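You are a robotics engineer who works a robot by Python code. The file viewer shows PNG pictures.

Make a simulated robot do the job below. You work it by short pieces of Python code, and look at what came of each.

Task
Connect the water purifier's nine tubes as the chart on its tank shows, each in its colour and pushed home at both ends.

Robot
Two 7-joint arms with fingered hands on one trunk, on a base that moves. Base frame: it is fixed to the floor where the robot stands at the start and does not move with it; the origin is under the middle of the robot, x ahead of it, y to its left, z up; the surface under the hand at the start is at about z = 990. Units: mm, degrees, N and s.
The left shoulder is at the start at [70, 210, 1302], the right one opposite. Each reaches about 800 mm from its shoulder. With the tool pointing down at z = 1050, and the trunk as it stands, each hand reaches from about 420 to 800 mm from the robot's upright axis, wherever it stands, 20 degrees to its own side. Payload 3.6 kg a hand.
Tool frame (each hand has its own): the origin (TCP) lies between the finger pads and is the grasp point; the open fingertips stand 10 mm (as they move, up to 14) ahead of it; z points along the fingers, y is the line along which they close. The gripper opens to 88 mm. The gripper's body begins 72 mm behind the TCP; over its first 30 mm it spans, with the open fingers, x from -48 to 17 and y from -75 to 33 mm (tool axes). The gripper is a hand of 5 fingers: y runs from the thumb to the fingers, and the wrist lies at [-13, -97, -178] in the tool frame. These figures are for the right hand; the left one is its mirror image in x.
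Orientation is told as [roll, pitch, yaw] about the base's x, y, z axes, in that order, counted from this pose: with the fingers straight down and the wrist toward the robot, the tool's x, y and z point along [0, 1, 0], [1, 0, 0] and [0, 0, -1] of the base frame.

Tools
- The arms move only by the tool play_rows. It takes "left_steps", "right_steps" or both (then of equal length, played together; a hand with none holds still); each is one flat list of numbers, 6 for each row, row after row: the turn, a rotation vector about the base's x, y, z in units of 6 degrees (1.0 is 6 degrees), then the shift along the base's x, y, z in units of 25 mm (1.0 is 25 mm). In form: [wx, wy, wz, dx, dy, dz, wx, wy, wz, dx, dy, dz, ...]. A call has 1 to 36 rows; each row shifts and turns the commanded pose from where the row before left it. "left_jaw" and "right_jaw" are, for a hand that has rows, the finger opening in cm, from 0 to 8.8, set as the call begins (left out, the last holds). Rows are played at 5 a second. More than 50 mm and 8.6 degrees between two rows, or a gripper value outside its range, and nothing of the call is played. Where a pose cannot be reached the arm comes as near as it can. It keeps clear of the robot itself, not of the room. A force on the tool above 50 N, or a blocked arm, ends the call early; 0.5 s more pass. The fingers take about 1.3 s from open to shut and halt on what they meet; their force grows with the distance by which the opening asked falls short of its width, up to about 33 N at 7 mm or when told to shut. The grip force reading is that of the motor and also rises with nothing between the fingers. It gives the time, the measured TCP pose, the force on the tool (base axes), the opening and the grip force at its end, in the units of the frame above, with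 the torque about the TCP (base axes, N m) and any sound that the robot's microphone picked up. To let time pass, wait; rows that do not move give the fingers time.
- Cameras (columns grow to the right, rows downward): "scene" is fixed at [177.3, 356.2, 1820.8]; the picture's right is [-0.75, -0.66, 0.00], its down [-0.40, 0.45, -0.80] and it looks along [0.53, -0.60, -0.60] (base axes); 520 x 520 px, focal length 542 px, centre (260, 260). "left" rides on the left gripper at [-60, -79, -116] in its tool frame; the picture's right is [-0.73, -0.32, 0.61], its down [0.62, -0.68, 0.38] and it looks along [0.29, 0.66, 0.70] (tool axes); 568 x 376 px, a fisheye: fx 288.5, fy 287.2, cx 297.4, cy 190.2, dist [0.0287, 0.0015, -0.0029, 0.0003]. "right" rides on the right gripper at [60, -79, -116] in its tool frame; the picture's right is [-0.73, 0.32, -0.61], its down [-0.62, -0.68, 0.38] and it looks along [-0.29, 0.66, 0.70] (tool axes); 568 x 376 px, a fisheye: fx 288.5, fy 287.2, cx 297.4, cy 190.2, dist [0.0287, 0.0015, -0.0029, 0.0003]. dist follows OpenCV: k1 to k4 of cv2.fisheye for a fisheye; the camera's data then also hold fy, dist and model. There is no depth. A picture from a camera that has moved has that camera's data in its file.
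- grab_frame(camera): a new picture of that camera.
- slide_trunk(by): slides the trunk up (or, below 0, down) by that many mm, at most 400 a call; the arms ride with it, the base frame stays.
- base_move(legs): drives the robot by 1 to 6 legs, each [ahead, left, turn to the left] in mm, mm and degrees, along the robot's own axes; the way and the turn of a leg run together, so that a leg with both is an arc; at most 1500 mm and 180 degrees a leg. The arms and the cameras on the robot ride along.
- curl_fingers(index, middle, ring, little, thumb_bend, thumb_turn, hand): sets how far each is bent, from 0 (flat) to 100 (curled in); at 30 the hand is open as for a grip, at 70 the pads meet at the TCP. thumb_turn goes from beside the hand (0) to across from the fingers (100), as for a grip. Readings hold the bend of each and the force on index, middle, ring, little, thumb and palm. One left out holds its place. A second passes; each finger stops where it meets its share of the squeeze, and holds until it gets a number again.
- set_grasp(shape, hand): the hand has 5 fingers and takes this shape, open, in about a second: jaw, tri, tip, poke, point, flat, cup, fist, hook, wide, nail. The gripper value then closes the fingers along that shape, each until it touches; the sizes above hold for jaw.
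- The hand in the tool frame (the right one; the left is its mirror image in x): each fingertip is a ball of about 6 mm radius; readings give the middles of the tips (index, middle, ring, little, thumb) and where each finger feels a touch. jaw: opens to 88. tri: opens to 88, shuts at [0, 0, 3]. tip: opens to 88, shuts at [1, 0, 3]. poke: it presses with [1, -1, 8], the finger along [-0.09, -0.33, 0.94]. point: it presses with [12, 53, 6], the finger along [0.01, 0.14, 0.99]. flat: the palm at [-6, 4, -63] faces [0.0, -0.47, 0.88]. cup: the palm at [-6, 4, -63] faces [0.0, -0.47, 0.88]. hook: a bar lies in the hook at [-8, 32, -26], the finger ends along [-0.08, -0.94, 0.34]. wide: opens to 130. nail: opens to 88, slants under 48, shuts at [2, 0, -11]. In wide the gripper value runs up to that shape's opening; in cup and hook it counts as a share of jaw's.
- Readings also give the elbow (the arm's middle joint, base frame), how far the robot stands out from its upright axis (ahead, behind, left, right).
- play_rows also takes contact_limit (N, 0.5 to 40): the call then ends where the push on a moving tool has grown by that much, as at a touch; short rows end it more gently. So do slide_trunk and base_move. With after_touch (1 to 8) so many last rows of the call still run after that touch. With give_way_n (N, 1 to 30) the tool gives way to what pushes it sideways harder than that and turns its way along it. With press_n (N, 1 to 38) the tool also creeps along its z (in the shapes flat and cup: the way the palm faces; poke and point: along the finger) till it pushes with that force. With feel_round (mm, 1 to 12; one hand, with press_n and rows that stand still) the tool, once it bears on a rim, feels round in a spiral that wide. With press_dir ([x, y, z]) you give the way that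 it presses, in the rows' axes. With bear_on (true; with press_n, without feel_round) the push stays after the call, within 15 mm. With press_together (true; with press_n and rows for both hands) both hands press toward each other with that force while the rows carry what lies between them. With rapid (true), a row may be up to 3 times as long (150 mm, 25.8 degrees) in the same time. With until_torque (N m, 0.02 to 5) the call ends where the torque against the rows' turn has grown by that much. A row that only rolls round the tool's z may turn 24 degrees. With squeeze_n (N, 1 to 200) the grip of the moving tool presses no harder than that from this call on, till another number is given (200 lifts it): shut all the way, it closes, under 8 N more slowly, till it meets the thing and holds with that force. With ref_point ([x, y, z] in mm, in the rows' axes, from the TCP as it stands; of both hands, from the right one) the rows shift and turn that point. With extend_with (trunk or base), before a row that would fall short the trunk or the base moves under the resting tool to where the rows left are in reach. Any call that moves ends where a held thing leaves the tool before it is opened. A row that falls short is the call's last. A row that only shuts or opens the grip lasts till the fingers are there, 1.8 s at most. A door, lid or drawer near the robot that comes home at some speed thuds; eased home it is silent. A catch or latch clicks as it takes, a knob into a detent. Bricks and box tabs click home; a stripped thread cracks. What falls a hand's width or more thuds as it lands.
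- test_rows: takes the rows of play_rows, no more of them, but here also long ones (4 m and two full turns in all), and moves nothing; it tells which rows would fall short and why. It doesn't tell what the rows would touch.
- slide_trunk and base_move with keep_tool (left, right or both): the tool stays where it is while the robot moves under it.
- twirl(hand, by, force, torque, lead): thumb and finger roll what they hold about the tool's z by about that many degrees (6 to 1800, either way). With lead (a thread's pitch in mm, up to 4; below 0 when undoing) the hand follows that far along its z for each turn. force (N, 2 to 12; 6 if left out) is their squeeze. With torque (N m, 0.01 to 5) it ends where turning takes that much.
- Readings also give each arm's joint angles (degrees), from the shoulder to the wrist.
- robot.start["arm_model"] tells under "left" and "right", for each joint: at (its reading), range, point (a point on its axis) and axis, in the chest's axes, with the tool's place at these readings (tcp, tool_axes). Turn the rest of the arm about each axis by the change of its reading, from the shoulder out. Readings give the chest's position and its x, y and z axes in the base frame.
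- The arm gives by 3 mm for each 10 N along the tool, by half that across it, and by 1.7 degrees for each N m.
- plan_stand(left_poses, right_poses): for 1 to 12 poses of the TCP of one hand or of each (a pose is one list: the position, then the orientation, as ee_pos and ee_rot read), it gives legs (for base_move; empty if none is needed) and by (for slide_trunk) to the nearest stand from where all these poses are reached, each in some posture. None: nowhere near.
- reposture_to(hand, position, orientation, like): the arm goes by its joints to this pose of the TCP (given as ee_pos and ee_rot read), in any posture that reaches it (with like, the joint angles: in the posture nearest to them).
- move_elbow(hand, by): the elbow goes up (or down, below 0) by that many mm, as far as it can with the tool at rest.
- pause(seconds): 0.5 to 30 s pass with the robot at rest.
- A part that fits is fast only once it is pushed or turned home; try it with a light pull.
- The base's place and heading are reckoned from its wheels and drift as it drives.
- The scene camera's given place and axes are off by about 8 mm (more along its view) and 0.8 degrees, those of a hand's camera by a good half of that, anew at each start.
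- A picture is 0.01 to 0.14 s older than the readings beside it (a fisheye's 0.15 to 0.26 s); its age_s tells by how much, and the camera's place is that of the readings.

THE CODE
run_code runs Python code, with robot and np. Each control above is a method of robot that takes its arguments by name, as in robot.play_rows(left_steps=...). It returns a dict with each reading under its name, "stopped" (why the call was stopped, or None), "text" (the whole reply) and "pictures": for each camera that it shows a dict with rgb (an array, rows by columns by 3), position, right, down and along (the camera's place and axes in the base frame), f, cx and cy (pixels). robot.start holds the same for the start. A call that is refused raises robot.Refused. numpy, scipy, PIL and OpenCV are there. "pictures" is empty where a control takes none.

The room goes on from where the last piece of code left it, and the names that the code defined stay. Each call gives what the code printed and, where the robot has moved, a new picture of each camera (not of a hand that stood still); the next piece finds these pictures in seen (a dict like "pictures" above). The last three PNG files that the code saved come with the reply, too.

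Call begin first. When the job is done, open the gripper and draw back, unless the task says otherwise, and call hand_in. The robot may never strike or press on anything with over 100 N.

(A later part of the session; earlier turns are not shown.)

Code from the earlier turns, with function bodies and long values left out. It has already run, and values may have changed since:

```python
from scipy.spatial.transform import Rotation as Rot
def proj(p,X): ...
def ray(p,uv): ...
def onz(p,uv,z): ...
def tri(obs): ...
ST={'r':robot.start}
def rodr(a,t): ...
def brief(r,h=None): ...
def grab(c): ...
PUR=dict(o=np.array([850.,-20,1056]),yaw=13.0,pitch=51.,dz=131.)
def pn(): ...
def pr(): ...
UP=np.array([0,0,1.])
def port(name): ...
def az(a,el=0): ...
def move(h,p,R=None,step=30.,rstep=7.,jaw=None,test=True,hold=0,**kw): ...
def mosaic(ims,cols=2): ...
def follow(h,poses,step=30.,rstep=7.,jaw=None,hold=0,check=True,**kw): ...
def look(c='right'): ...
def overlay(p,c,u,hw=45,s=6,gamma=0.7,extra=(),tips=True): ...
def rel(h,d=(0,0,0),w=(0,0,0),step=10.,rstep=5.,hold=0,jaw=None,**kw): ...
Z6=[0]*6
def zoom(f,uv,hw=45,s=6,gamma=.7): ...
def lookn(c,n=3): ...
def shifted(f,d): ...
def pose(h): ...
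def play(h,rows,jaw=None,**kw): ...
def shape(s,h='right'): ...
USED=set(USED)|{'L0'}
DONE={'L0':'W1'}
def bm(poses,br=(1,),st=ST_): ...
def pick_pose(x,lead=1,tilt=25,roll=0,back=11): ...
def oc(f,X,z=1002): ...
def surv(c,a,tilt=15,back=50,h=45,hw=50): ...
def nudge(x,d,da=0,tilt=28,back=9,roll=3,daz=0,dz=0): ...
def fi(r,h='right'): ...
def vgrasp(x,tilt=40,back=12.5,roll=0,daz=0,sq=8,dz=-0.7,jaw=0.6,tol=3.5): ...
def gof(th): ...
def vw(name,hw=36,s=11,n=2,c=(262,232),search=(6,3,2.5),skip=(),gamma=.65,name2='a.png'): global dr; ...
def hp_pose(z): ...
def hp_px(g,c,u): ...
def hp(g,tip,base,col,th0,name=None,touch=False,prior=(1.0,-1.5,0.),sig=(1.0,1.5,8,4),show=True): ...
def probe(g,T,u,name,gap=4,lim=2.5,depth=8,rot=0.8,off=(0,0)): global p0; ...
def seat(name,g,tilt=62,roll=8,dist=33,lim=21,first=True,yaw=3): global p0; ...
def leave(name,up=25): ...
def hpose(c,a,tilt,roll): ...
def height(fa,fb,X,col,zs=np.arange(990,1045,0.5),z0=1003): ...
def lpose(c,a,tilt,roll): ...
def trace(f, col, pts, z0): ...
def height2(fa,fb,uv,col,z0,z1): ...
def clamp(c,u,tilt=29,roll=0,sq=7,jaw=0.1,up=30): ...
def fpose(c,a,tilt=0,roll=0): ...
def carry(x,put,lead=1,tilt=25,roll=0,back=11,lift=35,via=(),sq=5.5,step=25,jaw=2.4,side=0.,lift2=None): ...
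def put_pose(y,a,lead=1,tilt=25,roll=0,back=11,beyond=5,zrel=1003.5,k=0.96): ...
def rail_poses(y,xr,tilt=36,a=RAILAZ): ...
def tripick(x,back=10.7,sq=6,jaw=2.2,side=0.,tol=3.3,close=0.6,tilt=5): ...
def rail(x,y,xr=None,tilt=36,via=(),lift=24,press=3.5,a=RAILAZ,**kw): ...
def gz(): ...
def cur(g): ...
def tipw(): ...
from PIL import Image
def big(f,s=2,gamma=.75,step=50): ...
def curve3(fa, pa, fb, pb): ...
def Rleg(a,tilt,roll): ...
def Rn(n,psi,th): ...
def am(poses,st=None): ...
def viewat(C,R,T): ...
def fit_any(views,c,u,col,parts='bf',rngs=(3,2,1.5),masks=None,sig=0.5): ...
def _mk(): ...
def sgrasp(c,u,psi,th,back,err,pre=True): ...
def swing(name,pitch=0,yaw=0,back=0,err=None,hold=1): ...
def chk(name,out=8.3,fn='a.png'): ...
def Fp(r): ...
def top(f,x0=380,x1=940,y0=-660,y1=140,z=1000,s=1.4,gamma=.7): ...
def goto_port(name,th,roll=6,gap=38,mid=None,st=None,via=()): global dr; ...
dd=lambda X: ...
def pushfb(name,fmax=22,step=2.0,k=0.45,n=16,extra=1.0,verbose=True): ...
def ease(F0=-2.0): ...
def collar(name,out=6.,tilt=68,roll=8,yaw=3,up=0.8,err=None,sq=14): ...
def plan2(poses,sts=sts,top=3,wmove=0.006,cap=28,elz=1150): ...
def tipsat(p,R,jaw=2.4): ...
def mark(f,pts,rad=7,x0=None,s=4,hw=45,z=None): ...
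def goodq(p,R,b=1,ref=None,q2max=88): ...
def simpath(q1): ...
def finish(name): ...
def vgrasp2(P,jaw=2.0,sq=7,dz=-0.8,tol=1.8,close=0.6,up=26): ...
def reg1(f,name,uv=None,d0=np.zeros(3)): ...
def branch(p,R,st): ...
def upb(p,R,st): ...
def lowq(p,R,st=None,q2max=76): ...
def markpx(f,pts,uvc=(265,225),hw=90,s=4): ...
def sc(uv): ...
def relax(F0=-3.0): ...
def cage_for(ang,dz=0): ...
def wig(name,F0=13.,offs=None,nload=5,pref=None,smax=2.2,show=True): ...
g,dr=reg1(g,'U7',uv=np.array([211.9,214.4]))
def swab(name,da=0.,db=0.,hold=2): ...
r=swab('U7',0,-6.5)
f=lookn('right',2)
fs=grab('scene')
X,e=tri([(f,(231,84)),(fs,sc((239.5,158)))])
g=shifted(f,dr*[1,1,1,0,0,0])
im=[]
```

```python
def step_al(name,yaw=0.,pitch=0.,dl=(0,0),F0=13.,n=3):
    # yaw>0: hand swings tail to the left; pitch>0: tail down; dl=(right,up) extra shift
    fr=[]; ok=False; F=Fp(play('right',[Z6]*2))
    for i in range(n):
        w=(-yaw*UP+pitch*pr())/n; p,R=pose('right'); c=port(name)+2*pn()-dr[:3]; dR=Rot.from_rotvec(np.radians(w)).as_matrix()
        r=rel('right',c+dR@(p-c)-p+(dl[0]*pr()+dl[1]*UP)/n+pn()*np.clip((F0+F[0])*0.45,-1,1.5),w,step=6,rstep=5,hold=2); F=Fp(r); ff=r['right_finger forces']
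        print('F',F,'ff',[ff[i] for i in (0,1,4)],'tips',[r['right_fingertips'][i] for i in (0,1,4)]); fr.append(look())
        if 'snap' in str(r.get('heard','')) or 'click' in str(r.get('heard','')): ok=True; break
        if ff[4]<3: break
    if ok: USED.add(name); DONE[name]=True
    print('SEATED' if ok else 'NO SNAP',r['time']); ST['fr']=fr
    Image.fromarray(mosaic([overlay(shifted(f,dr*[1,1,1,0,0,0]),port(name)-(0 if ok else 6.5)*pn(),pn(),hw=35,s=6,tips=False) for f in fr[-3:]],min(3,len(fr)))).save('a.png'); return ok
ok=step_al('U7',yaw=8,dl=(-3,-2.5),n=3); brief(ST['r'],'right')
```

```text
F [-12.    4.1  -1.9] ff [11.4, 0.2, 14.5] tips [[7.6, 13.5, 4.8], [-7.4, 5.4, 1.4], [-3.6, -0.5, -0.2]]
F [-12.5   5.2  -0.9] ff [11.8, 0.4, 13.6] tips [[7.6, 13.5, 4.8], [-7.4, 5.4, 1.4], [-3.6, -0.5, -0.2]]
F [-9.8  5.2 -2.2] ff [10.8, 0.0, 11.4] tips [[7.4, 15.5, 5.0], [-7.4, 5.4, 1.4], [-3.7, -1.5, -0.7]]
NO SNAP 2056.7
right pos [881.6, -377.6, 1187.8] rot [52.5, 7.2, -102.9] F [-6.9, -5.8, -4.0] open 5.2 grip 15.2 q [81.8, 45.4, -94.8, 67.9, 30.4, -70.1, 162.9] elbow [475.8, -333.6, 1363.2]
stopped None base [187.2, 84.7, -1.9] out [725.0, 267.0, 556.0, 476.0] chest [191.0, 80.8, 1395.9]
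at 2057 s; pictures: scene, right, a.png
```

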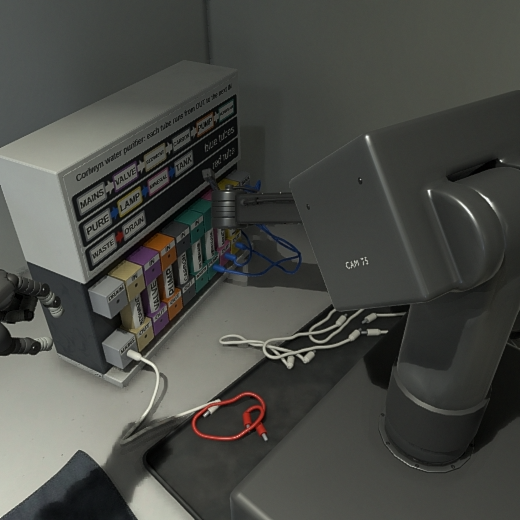

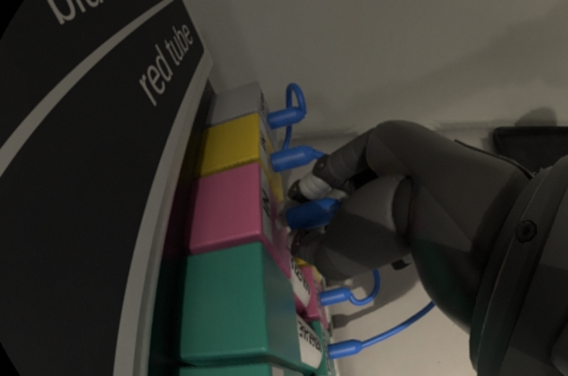

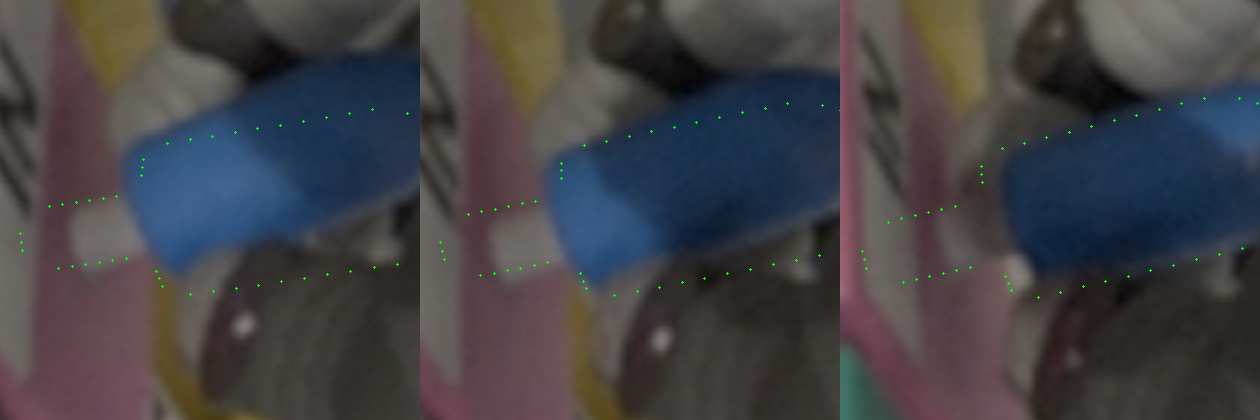

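```python
f=lookn('right',4); fi(ST['r']); Image.fromarray(zoom(f,(300,220),45,11,.5)).save('a.png'); fs=grab('scene'); Image.fromarray(zoom(fs,(235,220),45,9,.6)).save('b.png')
g=shifted(f,dr*[1,1,1,0,0,0]); print(proj(g,port('U7')))
p,R=pose('right')
for t in [ST['r']['right_fingertips'][i] for i in (0,1,4)]:
    d=p+R@np.array(t)+dr[:3]-port('U7'); print(np.round([d@pn(),d@pr(),d[2]],1))
```

```text
t 2056.7 open 5.2 ff [10.8, 0.0, 11.4] tips [[7.4, 15.5, 5.0], [-7.4, 5.4, 1.4], [-3.7, -1.5, -0.7]] F [-8.65, -6.97, -2.24] touch [[7.5, 14.2, 1.2], [-1.7, 2.9, -0.3]] 
[[274.66 223.97]]
[-8.9  8.4 -0.2]
[-15.3  -6.6  -8.4]
[-12.2 -12.2  -3.4]
at 2057 s; pictures: a.png, b.png
```

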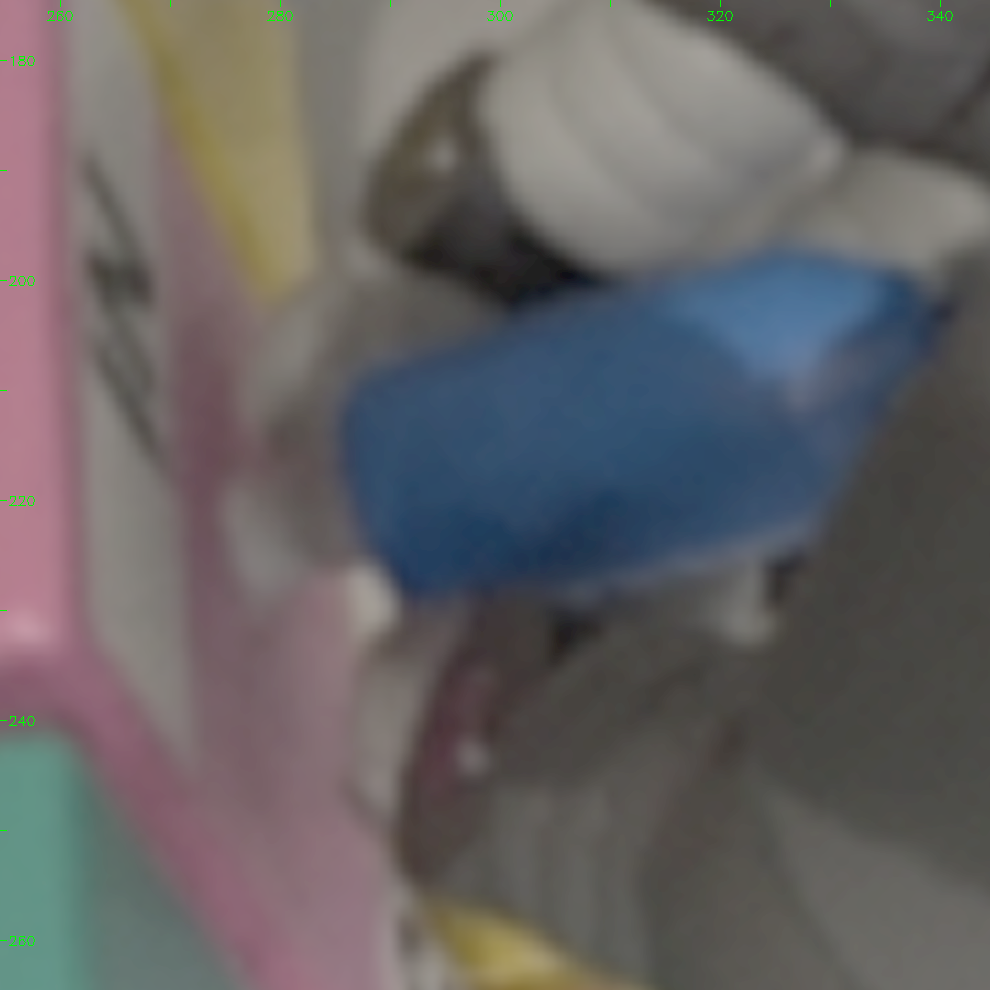

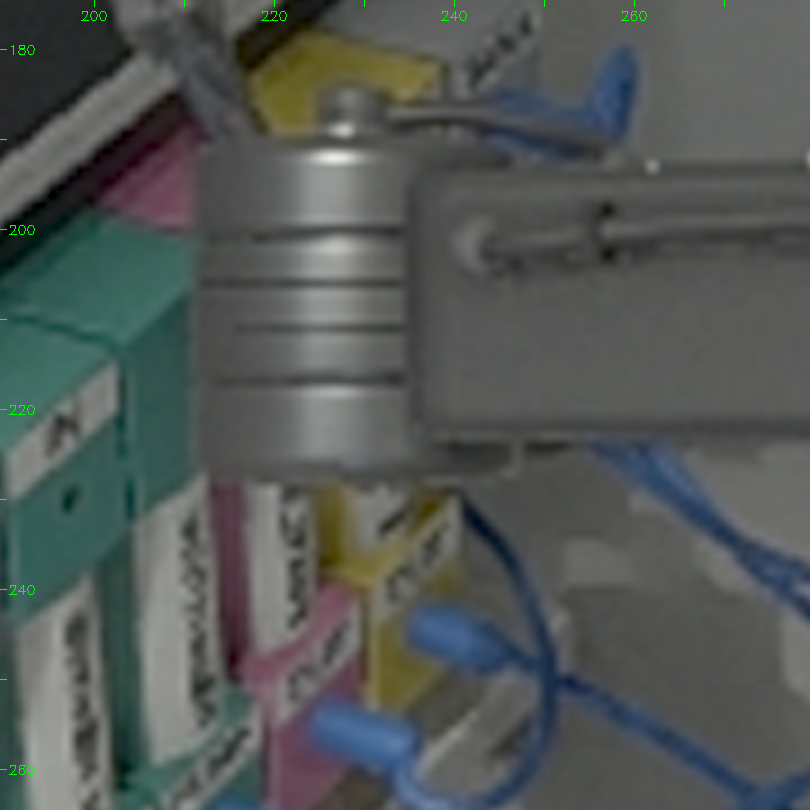

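```python
r=rel('right',-pn()*3.0+pr()*2.2-UP*0.5,step=2,hold=1); print(Fp(r)); fi(r)
r=rel('right',-pn()*3.0+pr()*0.8,step=2,hold=1,jaw=0.5,squeeze_n=8); print(Fp(r)); fi(r); f0=look()
r=rel('right',-pn()*16,step=5,hold=1); print(Fp(r)); fi(r); f1=look()
Image.fromarray(mosaic([zoom(v,(290,225),45,6,.55) for v in (f0,f1)],2)).save('a.png')
```

```text
[-3.3  2.8 -1.7]
t 2057.5 open 5.1 ff [10.4, 0.0, 12.6] tips [[7.4, 15.5, 5.0], [-7.5, 5.1, 1.8], [-3.7, -1.5, -0.7]] F [-2.7, -3.4, -1.7] touch [[7.2, 12.3, 0.8], [-2.6, 2.0, -0.6]] 
[-0.   1.3 -0.9]
t 2058.7 open 6.6 ff [2.2, 0.1, 0.0] tips [[8.0, 16.2, 5.2], [-8.1, 5.8, 1.6], [-2.8, -3.2, 0.5]] F [0.2, -1.3, -0.9] touch [[7.4, 12.3, 3.0]] 
[0.2 0.4 0.4]
t 2060.4 open 6.0 ff [1.5, 0.2, 3.2] tips [[8.4, 14.2, 4.5], [-8.0, 6.8, 2.9], [-2.6, -1.3, -1.0]] F [0.3, -0.4, 0.4] touch [[7.4, 10.7, 2.2], [-1.7, 1.9, -0.4]]
at 2060 s; pictures: scene, right, a.png
```

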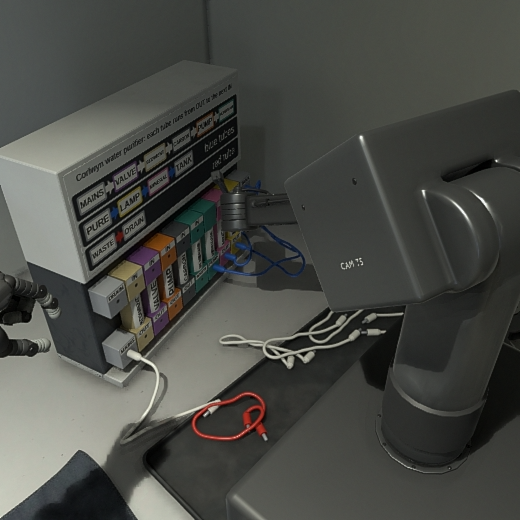

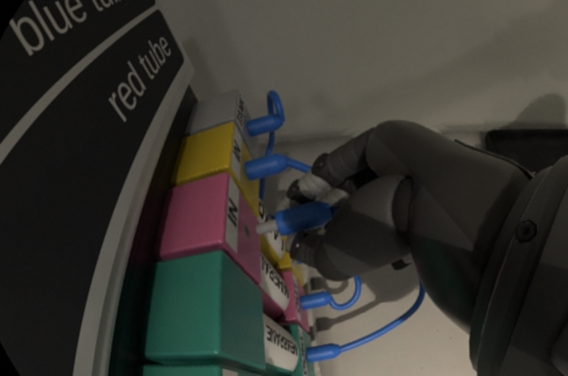

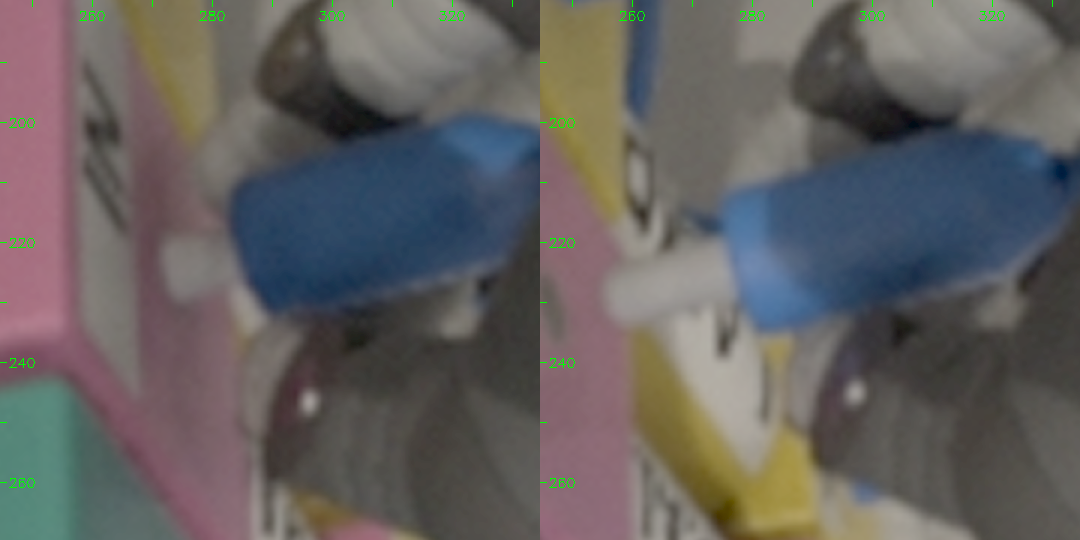

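```python
p,R=pose('right'); g=shifted(f1,dr*[1,1,1,0,0,0]); d=ray(g,np.array([255.5,230.])); o=np.array(g['position']); t=((port('U7')-10*pn()-o)@pn())/(d@pn())
Tw=o+d*np.clip(t,150,162)-dr[:3]; print(t,(Tw+dr[:3]-port('U7')).round(1)); Tt=R.T@(Tw-p); print(Tt.round(1))
def placeR(a,dip): return rodr(UP,np.radians(a-PUR['yaw']-5))@rodr(pr(),np.radians(-dip))@R
def at(T,a,dip): R_=placeR(a,dip); return np.array(T,float)-R_@Tt,R_
P=[(p-pn()*50,R),at([800,-320,1160],50,10),at([720,-250,1110],100,25),at([640,-180,1040],150,35),at([628,-170,1010],158,35)]
am(P[1:]); print(placeR(158,35)@R.T@pn())
r=follow('right',P,step=15,rstep=7,hold=1); fi(r); f2=look(); Image.fromarray(zoom(f2,(280,225),70,6,.6)).save('a.png')
```

```text
146.97935754189572 [-10.5   4.9   7.9]
[18.  -7.1  8.2]
[ 785. -333. 1153.] (11, [94, 72, -116, 102, -153, 49, -31], [383, -405, 1393]) (28, [68, 74, -85, 102, 27, -53, 140], [371, -407, 1358])
[ 720. -271. 1109.] (40, [18, 76, -34, 104, -122, 31, -119], [316, -414, 1318]) (40, [18, 76, -34, 104, 58, -31, 61], [316, -414, 1318])
[ 656. -193. 1042.] (38, [71, 74, -106, 98, -43, 22, 134], [370, -407, 1354]) (46, [34, 72, -60, 98, 114, -32, -31], [342, -405, 1308])
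[ 646. -181. 1012.] (47, [58, 70, -94, 92, -42, 28, 125], [378, -398, 1326]) (44, [31, 67, -58, 92, 117, -37, -43], [351, -394, 1283])
[-0.73  0.37 -0.57]
t 2068.3 open 5.4 ff [0.1, 0.0, 0.1] tips [[7.2, 9.1, 2.7], [-7.3, 7.7, 4.7], [0.3, -9.1, 2.2]] F [-0.3, -0.1, 0.9] touch []
at 2068 s; pictures: scene, right, a.png
```

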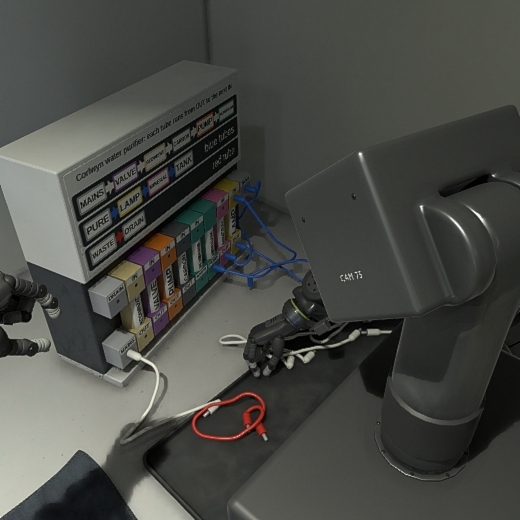

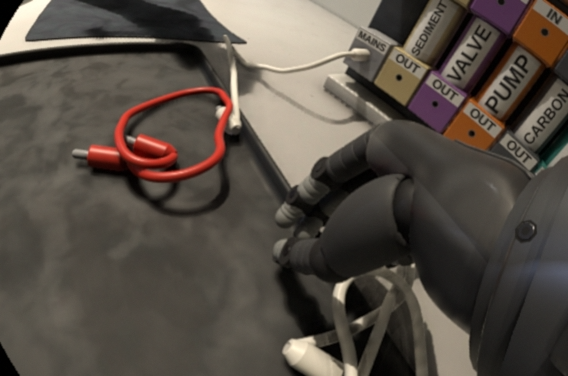

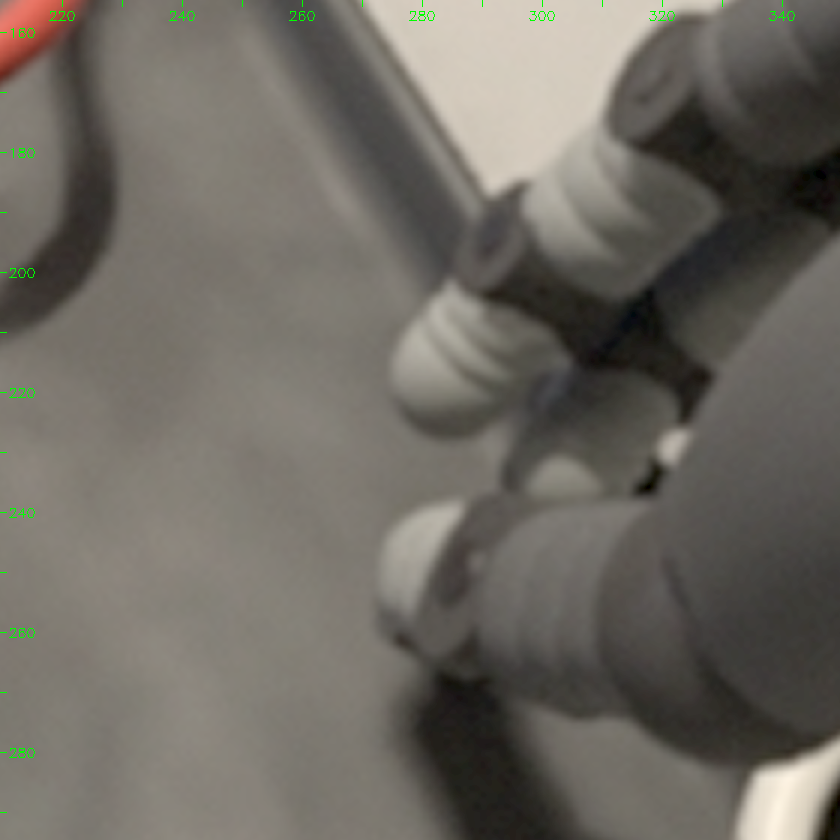

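```python
r=rel('right',UP*50,step=15); play('right',[Z6],squeeze_n=200); shape('tip'); r=play('right',[Z6]*2,jaw=2.2)
r=follow('right',[hpose([700,-270,1110],70,15,0),hpose([745,-330,1120],15,15,-8)],hold=2); fc=lookn('right',2)
r=follow('right',[hpose([765,-400,1108],10,5,0)],step=15,hold=2); fa=lookn('right',2); brief(r,'right')
Image.fromarray(zoom(fa,(195,220),135,4,.65)[160:1000]).save('a.png'); Image.fromarray(zoom(fc,(225,180),110,5,.65)[100:950]).save('b.png')
```

```text
right pos [739.7, -421.9, 1109.8] rot [4.9, 0.0, -82.0] F [-0.1, -0.2, 0.7] open 22.7 grip 0.0 q [92.7, 58.3, -113.9, 78.9, 57.0, -75.1, 113.2] elbow [428.0, -383.5, 1390.1]
stopped None base [187.2, 84.7, -1.9] out [617.0, 267.0, 558.0, 527.0] chest [191.8, 84.1, 1390.8]
at 2079 s; pictures: scene, right, a.png, b.png
```

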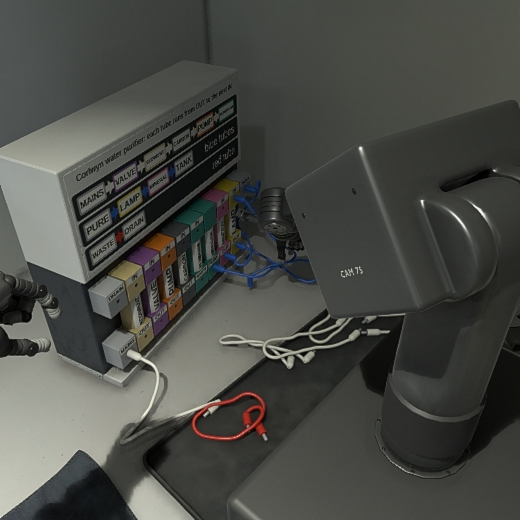

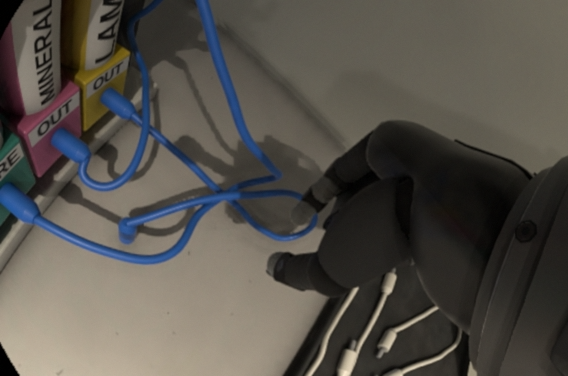

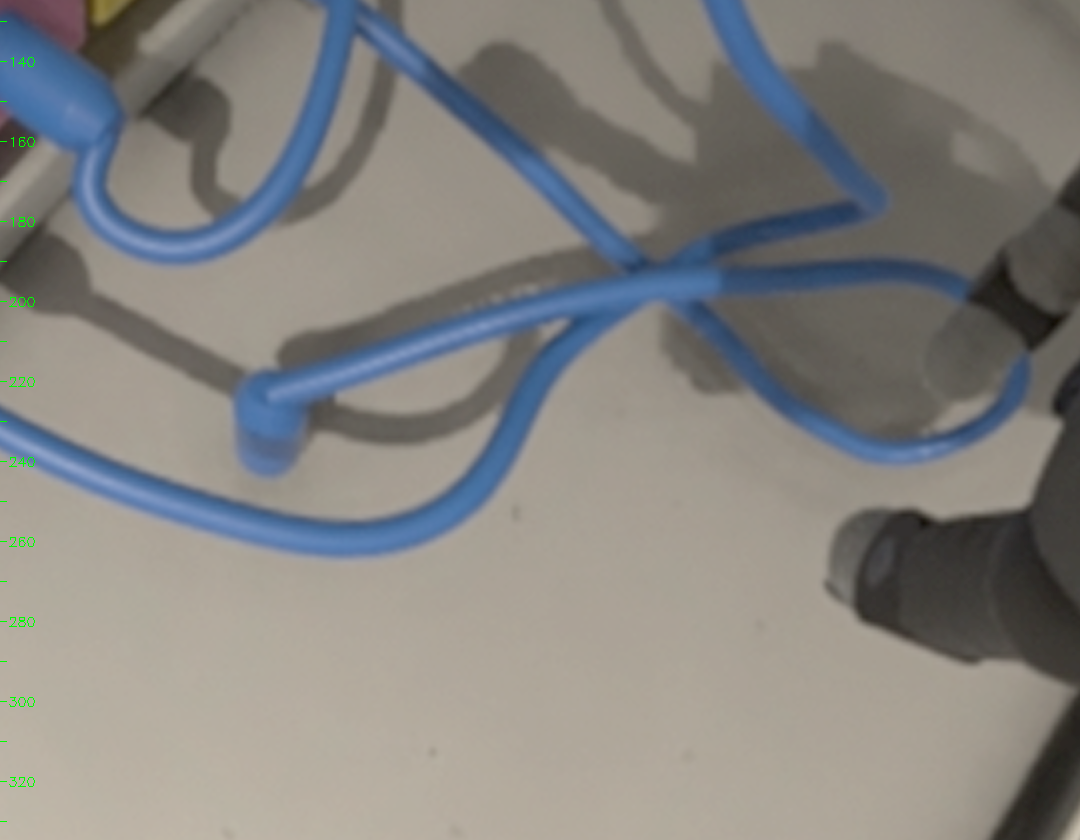

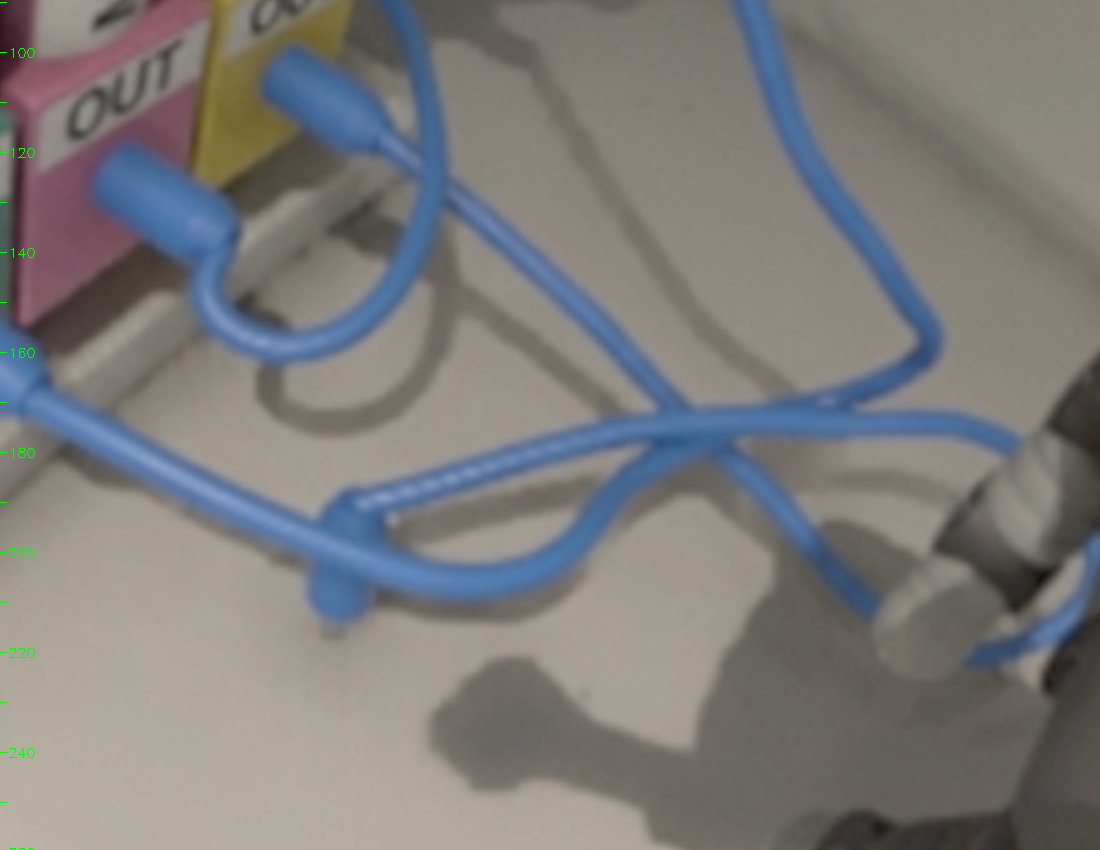

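```python
A,e=tri([(fa,(127.5,222.5)),(fc,(186,189.6))]); print('tail',A.round(1),e)
B=onz(fc,(181.5,215.5),992); print('tip',B.round(1),np.linalg.norm(B-A).round(1)); u=(B-A)/np.linalg.norm(B-A)
c,u=fit_any([fa,fc],A+28*u,u,'b',masks=[None,lambda uv,k:abs(uv[1]-(200+(uv[0]-183)*0.45))<6])
Image.fromarray(mosaic([overlay(v,c,u,hw=35,s=7,tips=False) for v in (fa,fc)],2)).save('a.png')
print('free'); leg=curve3(fa,[(130,222),(160,212.5),(195,202),(230,196),(260,194)],fc,[(184,190.5),(186,189.6),(211,182.4),(235,176.4),(265,173.6),(295,174.4),(315,177)])
print('B3'); b3=curve3(fa,[(85,243),(110,253),(145,259.5),(178,247),(192,222),(210,204)],fc,[(125,172),(155,187),(185,200),(210,206),(229,199),(241,187),(255,177)])
print('B1'); b1=curve3(fa,[(83,172),(105,186.5),(130,174),(143,140)],fc,[(156,146),(160,155),(172,159),(187,155),(198,141),(202,122),(200,105)])
```

```text
tail [ 845.4 -366.1 1031.3] [array([-0.3, -0.1]), array([0.2, 0.1])]
tip [ 843.3 -365.7  992. ] 39.3
c [ 844.  -365.4 1000.2] u [-0.38  0.43 -0.82] [22, 15] 0.22
free
(130, 222) [189. 189.] [ 844. -367. 1033.] [-0. -0.]
(160, 212.5) [212. 182.] [ 833. -385. 1041.] [-0. -0.]
(195, 202) [239. 176.] [ 821. -408. 1046.] [-0.1 -0. ]
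(230, 196) [265. 174.] [ 806. -430. 1050.] [-0. -0.]
(260, 194) [288. 174.] [ 791. -450. 1052.] [-0. -0.]
B3
(85, 243) [158. 188.] [ 847. -331. 1057.] [-0.1 -0. ]
(110, 253) [176. 196.] [ 833. -338. 1056.] [-0.1 -0. ]
(145, 259.5) [202. 204.] [ 816. -351. 1054.] [-0.1 -0. ]
(178, 247) [227. 200.] [ 807. -373. 1052.] [-0. -0.]
(192, 222) [236. 192.] [ 813. -399. 1036.] [-0.1 -0. ]
(210, 204) [250. 181.] [ 813. -419. 1040.] [-0. -0.]
B1
(83, 172) [157. 148.] [ 884. -360. 1055.] [-0. -0.]
(105, 186.5) [172. 159.] [ 868. -366. 1052.] [-0. -0.]
(130, 174) [193. 147.] [ 859. -378. 1067.] [-0. -0.]
(143, 140) [195. 145.] [ 900. -433. 1010.] [-0. -0.]
at 2079 s; pictures: a.png
```

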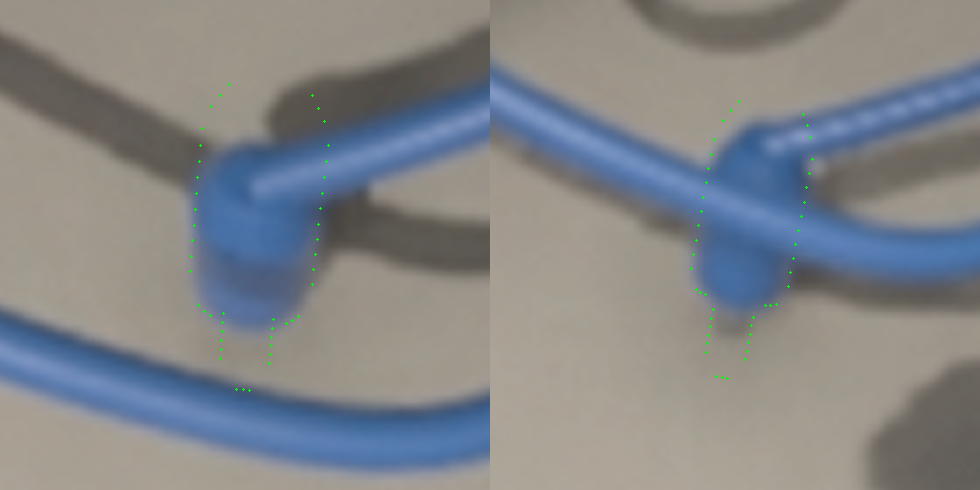

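```python
C=np.array([833.5,-384.5,1033.5]); p,R=hpose(C,60,0,0)
r=follow('right',[hpose([800,-390,1110],55,5,0),(p+UP*42,R)],step=12,hold=1,jaw=1.6); f0=look()
r=move('right',p+UP*14,R,step=6,hold=1,test=False)
r=move('right',p,R,step=3,hold=2,test=False,contact_limit=2); fi(r); f1=look(); print(gz()); brief(r,'right')
Image.fromarray(mosaic([markpx(v,leg,(270,235),75,4) for v in (f0,f1)],2)).save('a.png')
```

```text
t 2085.3 open 14.1 ff [0.1, 0.0, 0.0] tips [[-0.4, 13.3, 3.1], [-7.4, -2.8, -39.0], [1.7, -14.4, 2.6]] F [0.97, 0.45, 1.61] touch [] 
[ 833.7 -384.9 1033.6]
right pos [809.4, -409.9, 1036.8] rot [-0.1, -0.3, -32.0] F [2.1, 0.6, 2.7] open 14.1 grip 0.1 q [84.1, 50.1, -117.6, 58.5, 66.5, -35.1, 62.2] elbow [456.7, -354.2, 1351.6]
stopped None base [187.2, 84.7, -1.9] out [674.0, 267.0, 557.0, 526.0] chest [191.5, 84.3, 1387.8]
at 2085 s; pictures: scene, right, a.png
```

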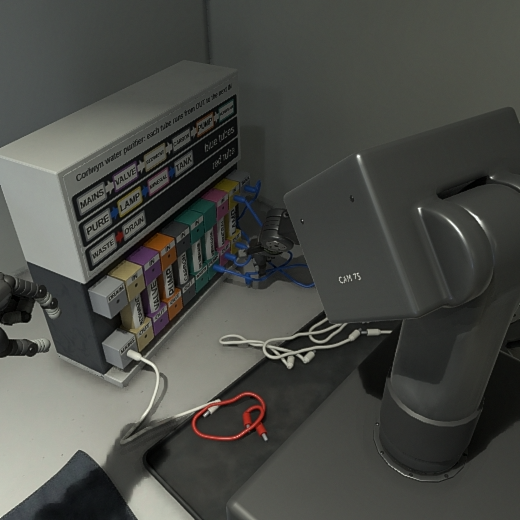

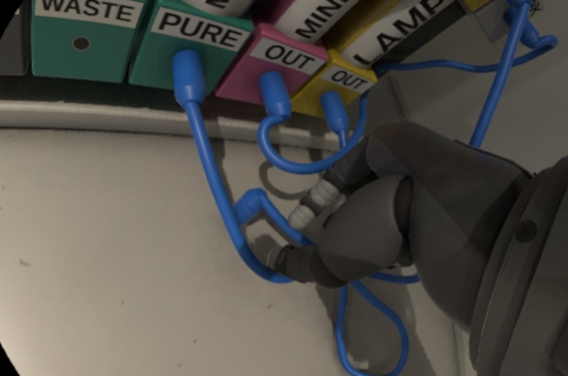

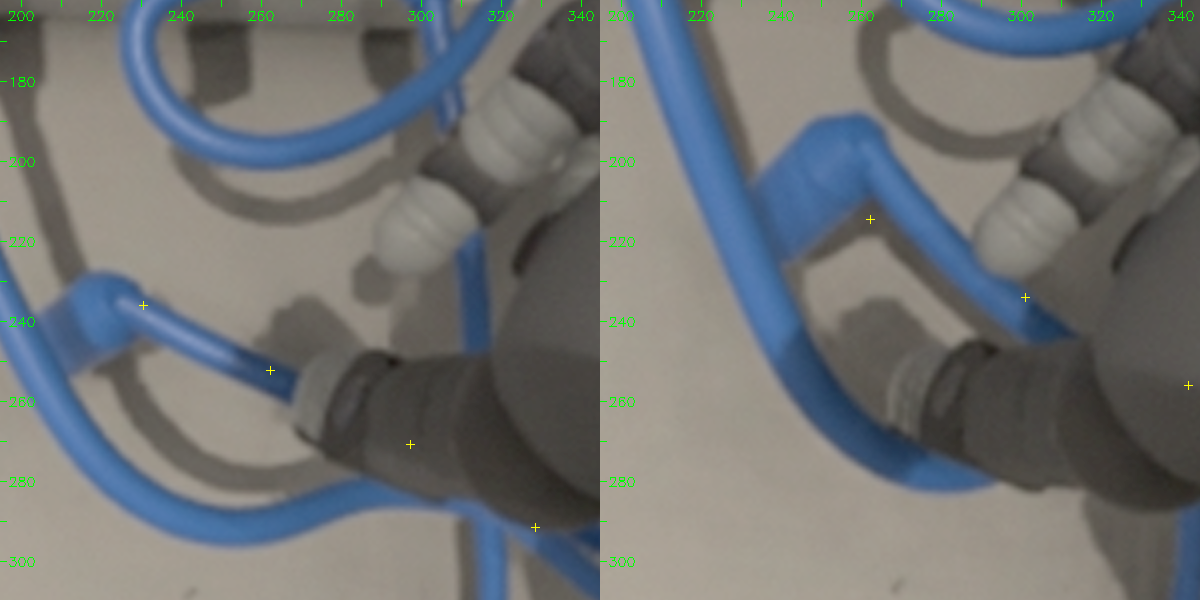

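```python
r=rel('right',UP*18,step=6); p,R=hpose(C+UP*20,58,-16,0)
r=move('right',p,R,step=6,hold=2); fi(r); f0=look()
r=move('right',p-UP*12,R,step=3,hold=2,test=False,contact_limit=1.5); fi(r); f1=look(); print(gz()); brief(r,'right')
Image.fromarray(mosaic([markpx(v,leg,(270,235),75,4) for v in (f0,f1)],2)).save('a.png')
```

```text
t 2087.9 open 19.4 ff [0.1, 0.0, 0.0] tips [[0.4, 14.1, 2.1], [-7.4, -2.8, -39.0], [-0.1, -14.8, 2.2]] F [0.18, -0.56, -0.26] touch [] 
t 2089.3 open 19.4 ff [0.1, 0.0, 0.1] tips [[0.4, 14.1, 2.1], [-7.4, -2.8, -39.0], [-0.1, -14.8, 2.2]] F [0.1, -0.12, -0.2] touch [] 
[ 833.4 -384.6 1041.3]
right pos [808.5, -408.5, 1043.4] rot [-16.1, -0.2, -33.8] F [0.1, 1.5, 0.5] open 19.4 grip 0.0 q [84.9, 42.0, -121.0, 54.3, 60.6, -48.8, 63.9] elbow [485.1, -325.7, 1357.7]
stopped None base [187.2, 84.7, -1.9] out [683.0, 267.0, 558.0, 509.0] chest [191.8, 84.4, 1392.6]
at 2089 s; pictures: scene, right, a.png
```

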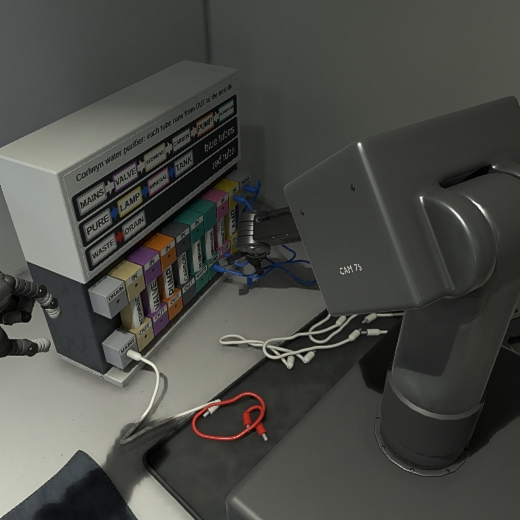

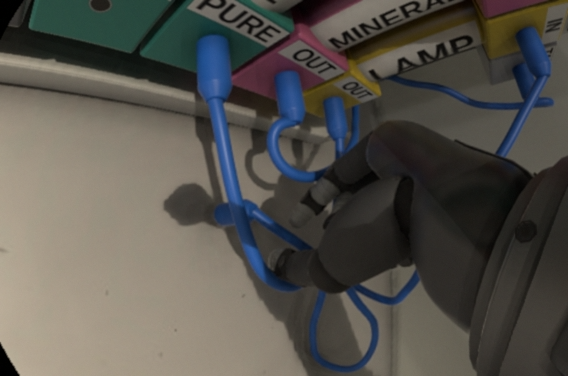

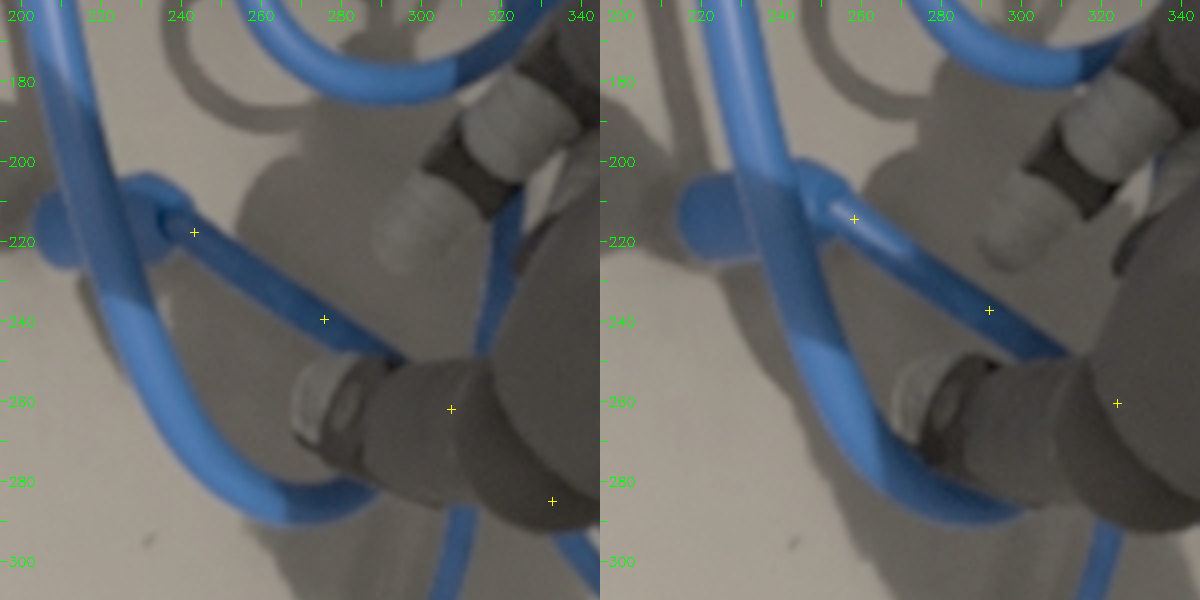

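```python
r=rel('right',-UP*7.5,step=2.5,hold=2,contact_limit=2); fi(r); f1=look(); print(gz())
Image.fromarray(markpx(f1,leg,(275,235),60,7)).save('a.png')
```

```text
t 2091.0 open 11.9 ff [0.0, 0.1, 0.0] tips [[-0.4, 13.7, 4.1], [-7.0, -2.9, -39.2], [-0.5, -14.5, 3.3]] F [0.0, -0.1, 0.63] touch [] 
[ 833.5 -384.8 1033.7]
at 2091 s; pictures: scene, right, a.png
```

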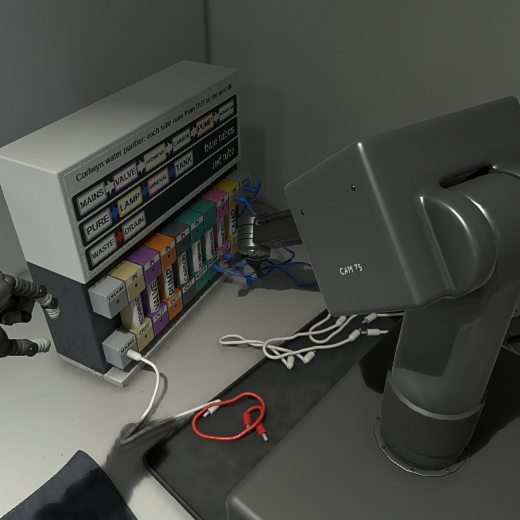

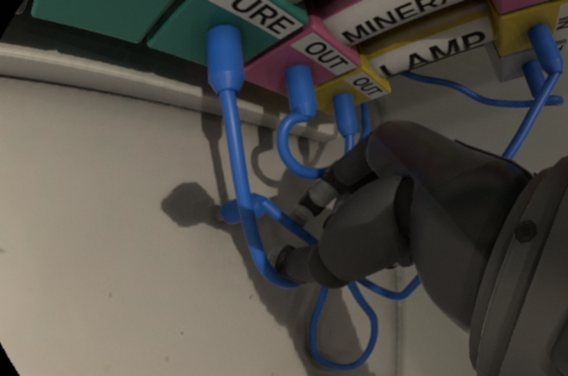

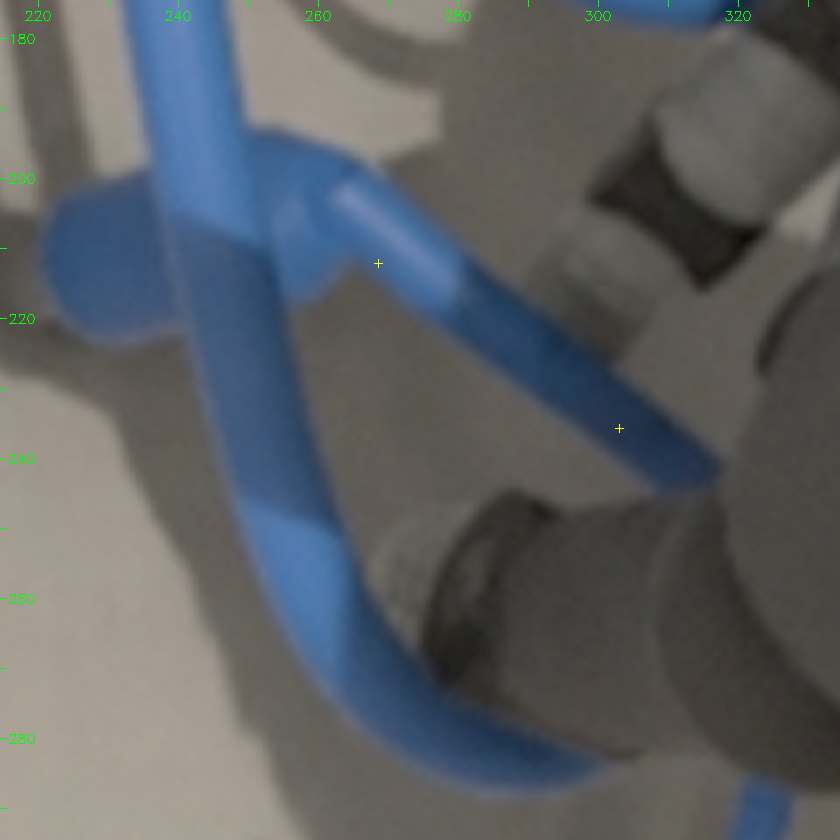

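```python
r=play('right',[Z6]*6,jaw=0.1,squeeze_n=5); fi(r); f0=look()
r=follow('right',[hpose([832,-387,1060],58,-10,0),hpose([828,-385,1115],58,5,0)],step=7,rstep=4,hold=2); f1=look(); fi(r)
Image.fromarray(mosaic([zoom(v,(270,235),75,4,.6) for v in (f0,f1)],2)).save('a.png')
```

```text
t 2093.2 open 0.1 ff [0.0, 0.0, 0.1] tips [[1.3, 3.0, 3.1], [-6.7, -2.5, -48.6], [0.8, -7.5, 3.3]] F [0.15, -0.04, 0.32] touch [] 
t 2096.3 open 0.1 ff [0.0, 0.0, 0.0] tips [[1.3, 3.0, 3.1], [-6.7, -2.5, -48.6], [0.8, -7.5, 3.3]] F [-0.1, -0.14, -0.37] touch []
at 2096 s; pictures: scene, right, a.png
```

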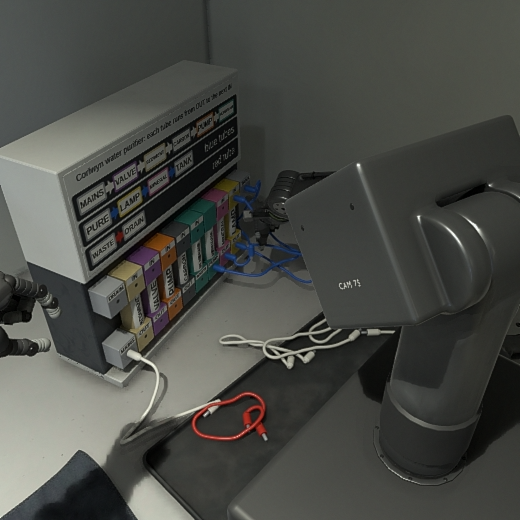

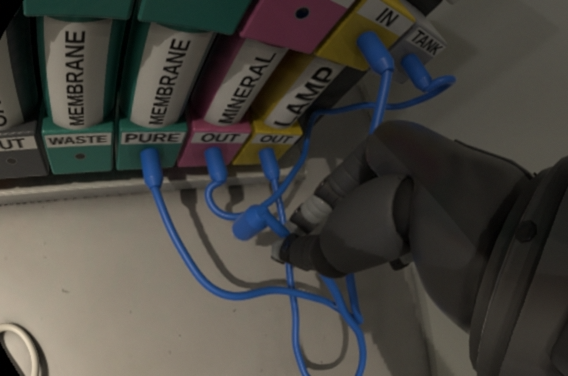

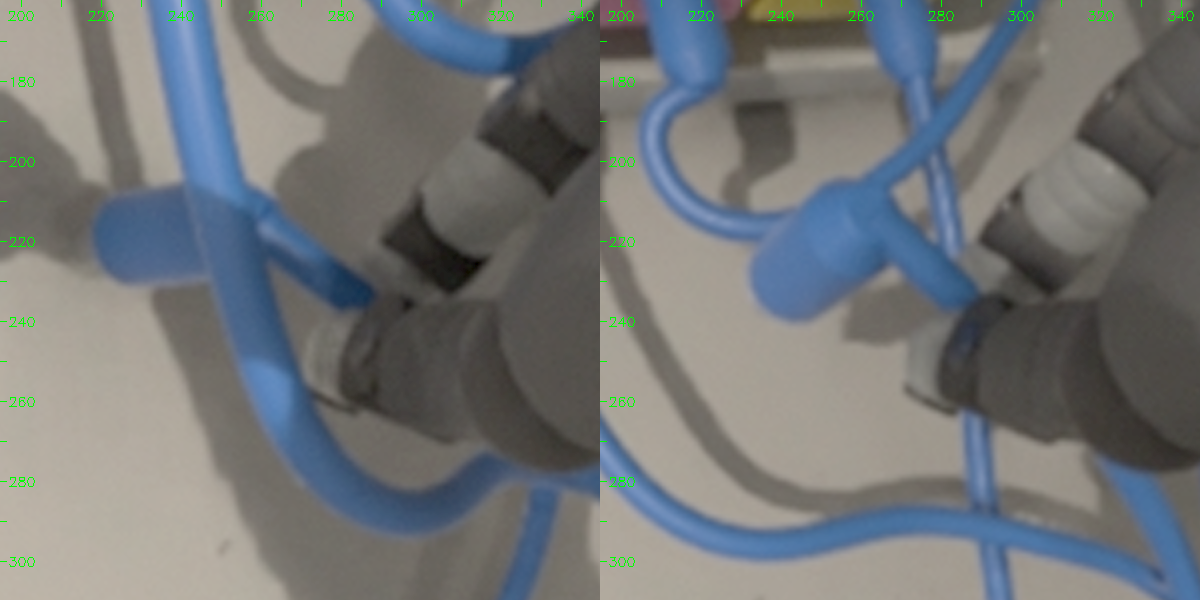

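```python
P=[hpose([790,-350,1135],72,12,0),hpose([745,-300,1125],95,14,0),hpose([705,-245,1100],120,12,0),hpose([662,-200,1062],135,6,0)]
r=follow('right',P,step=10,rstep=5,hold=3); fi(r); f1=look(); fs=grab('scene')
Image.fromarray(zoom(f1,(265,225),60,7,.6)).save('a.png'); Image.fromarray(zoom(fs,(260,345),40,10,.6)).save('b.png')
```

```text
t 2104.2 open 0.1 ff [0.1, 0.0, 0.0] tips [[1.3, 3.0, 3.1], [-6.7, -2.5, -48.6], [1.0, -9.0, 3.5]] F [0.12, -0.06, -0.15] touch []
at 2104 s; pictures: scene, right, a.png, b.png
```

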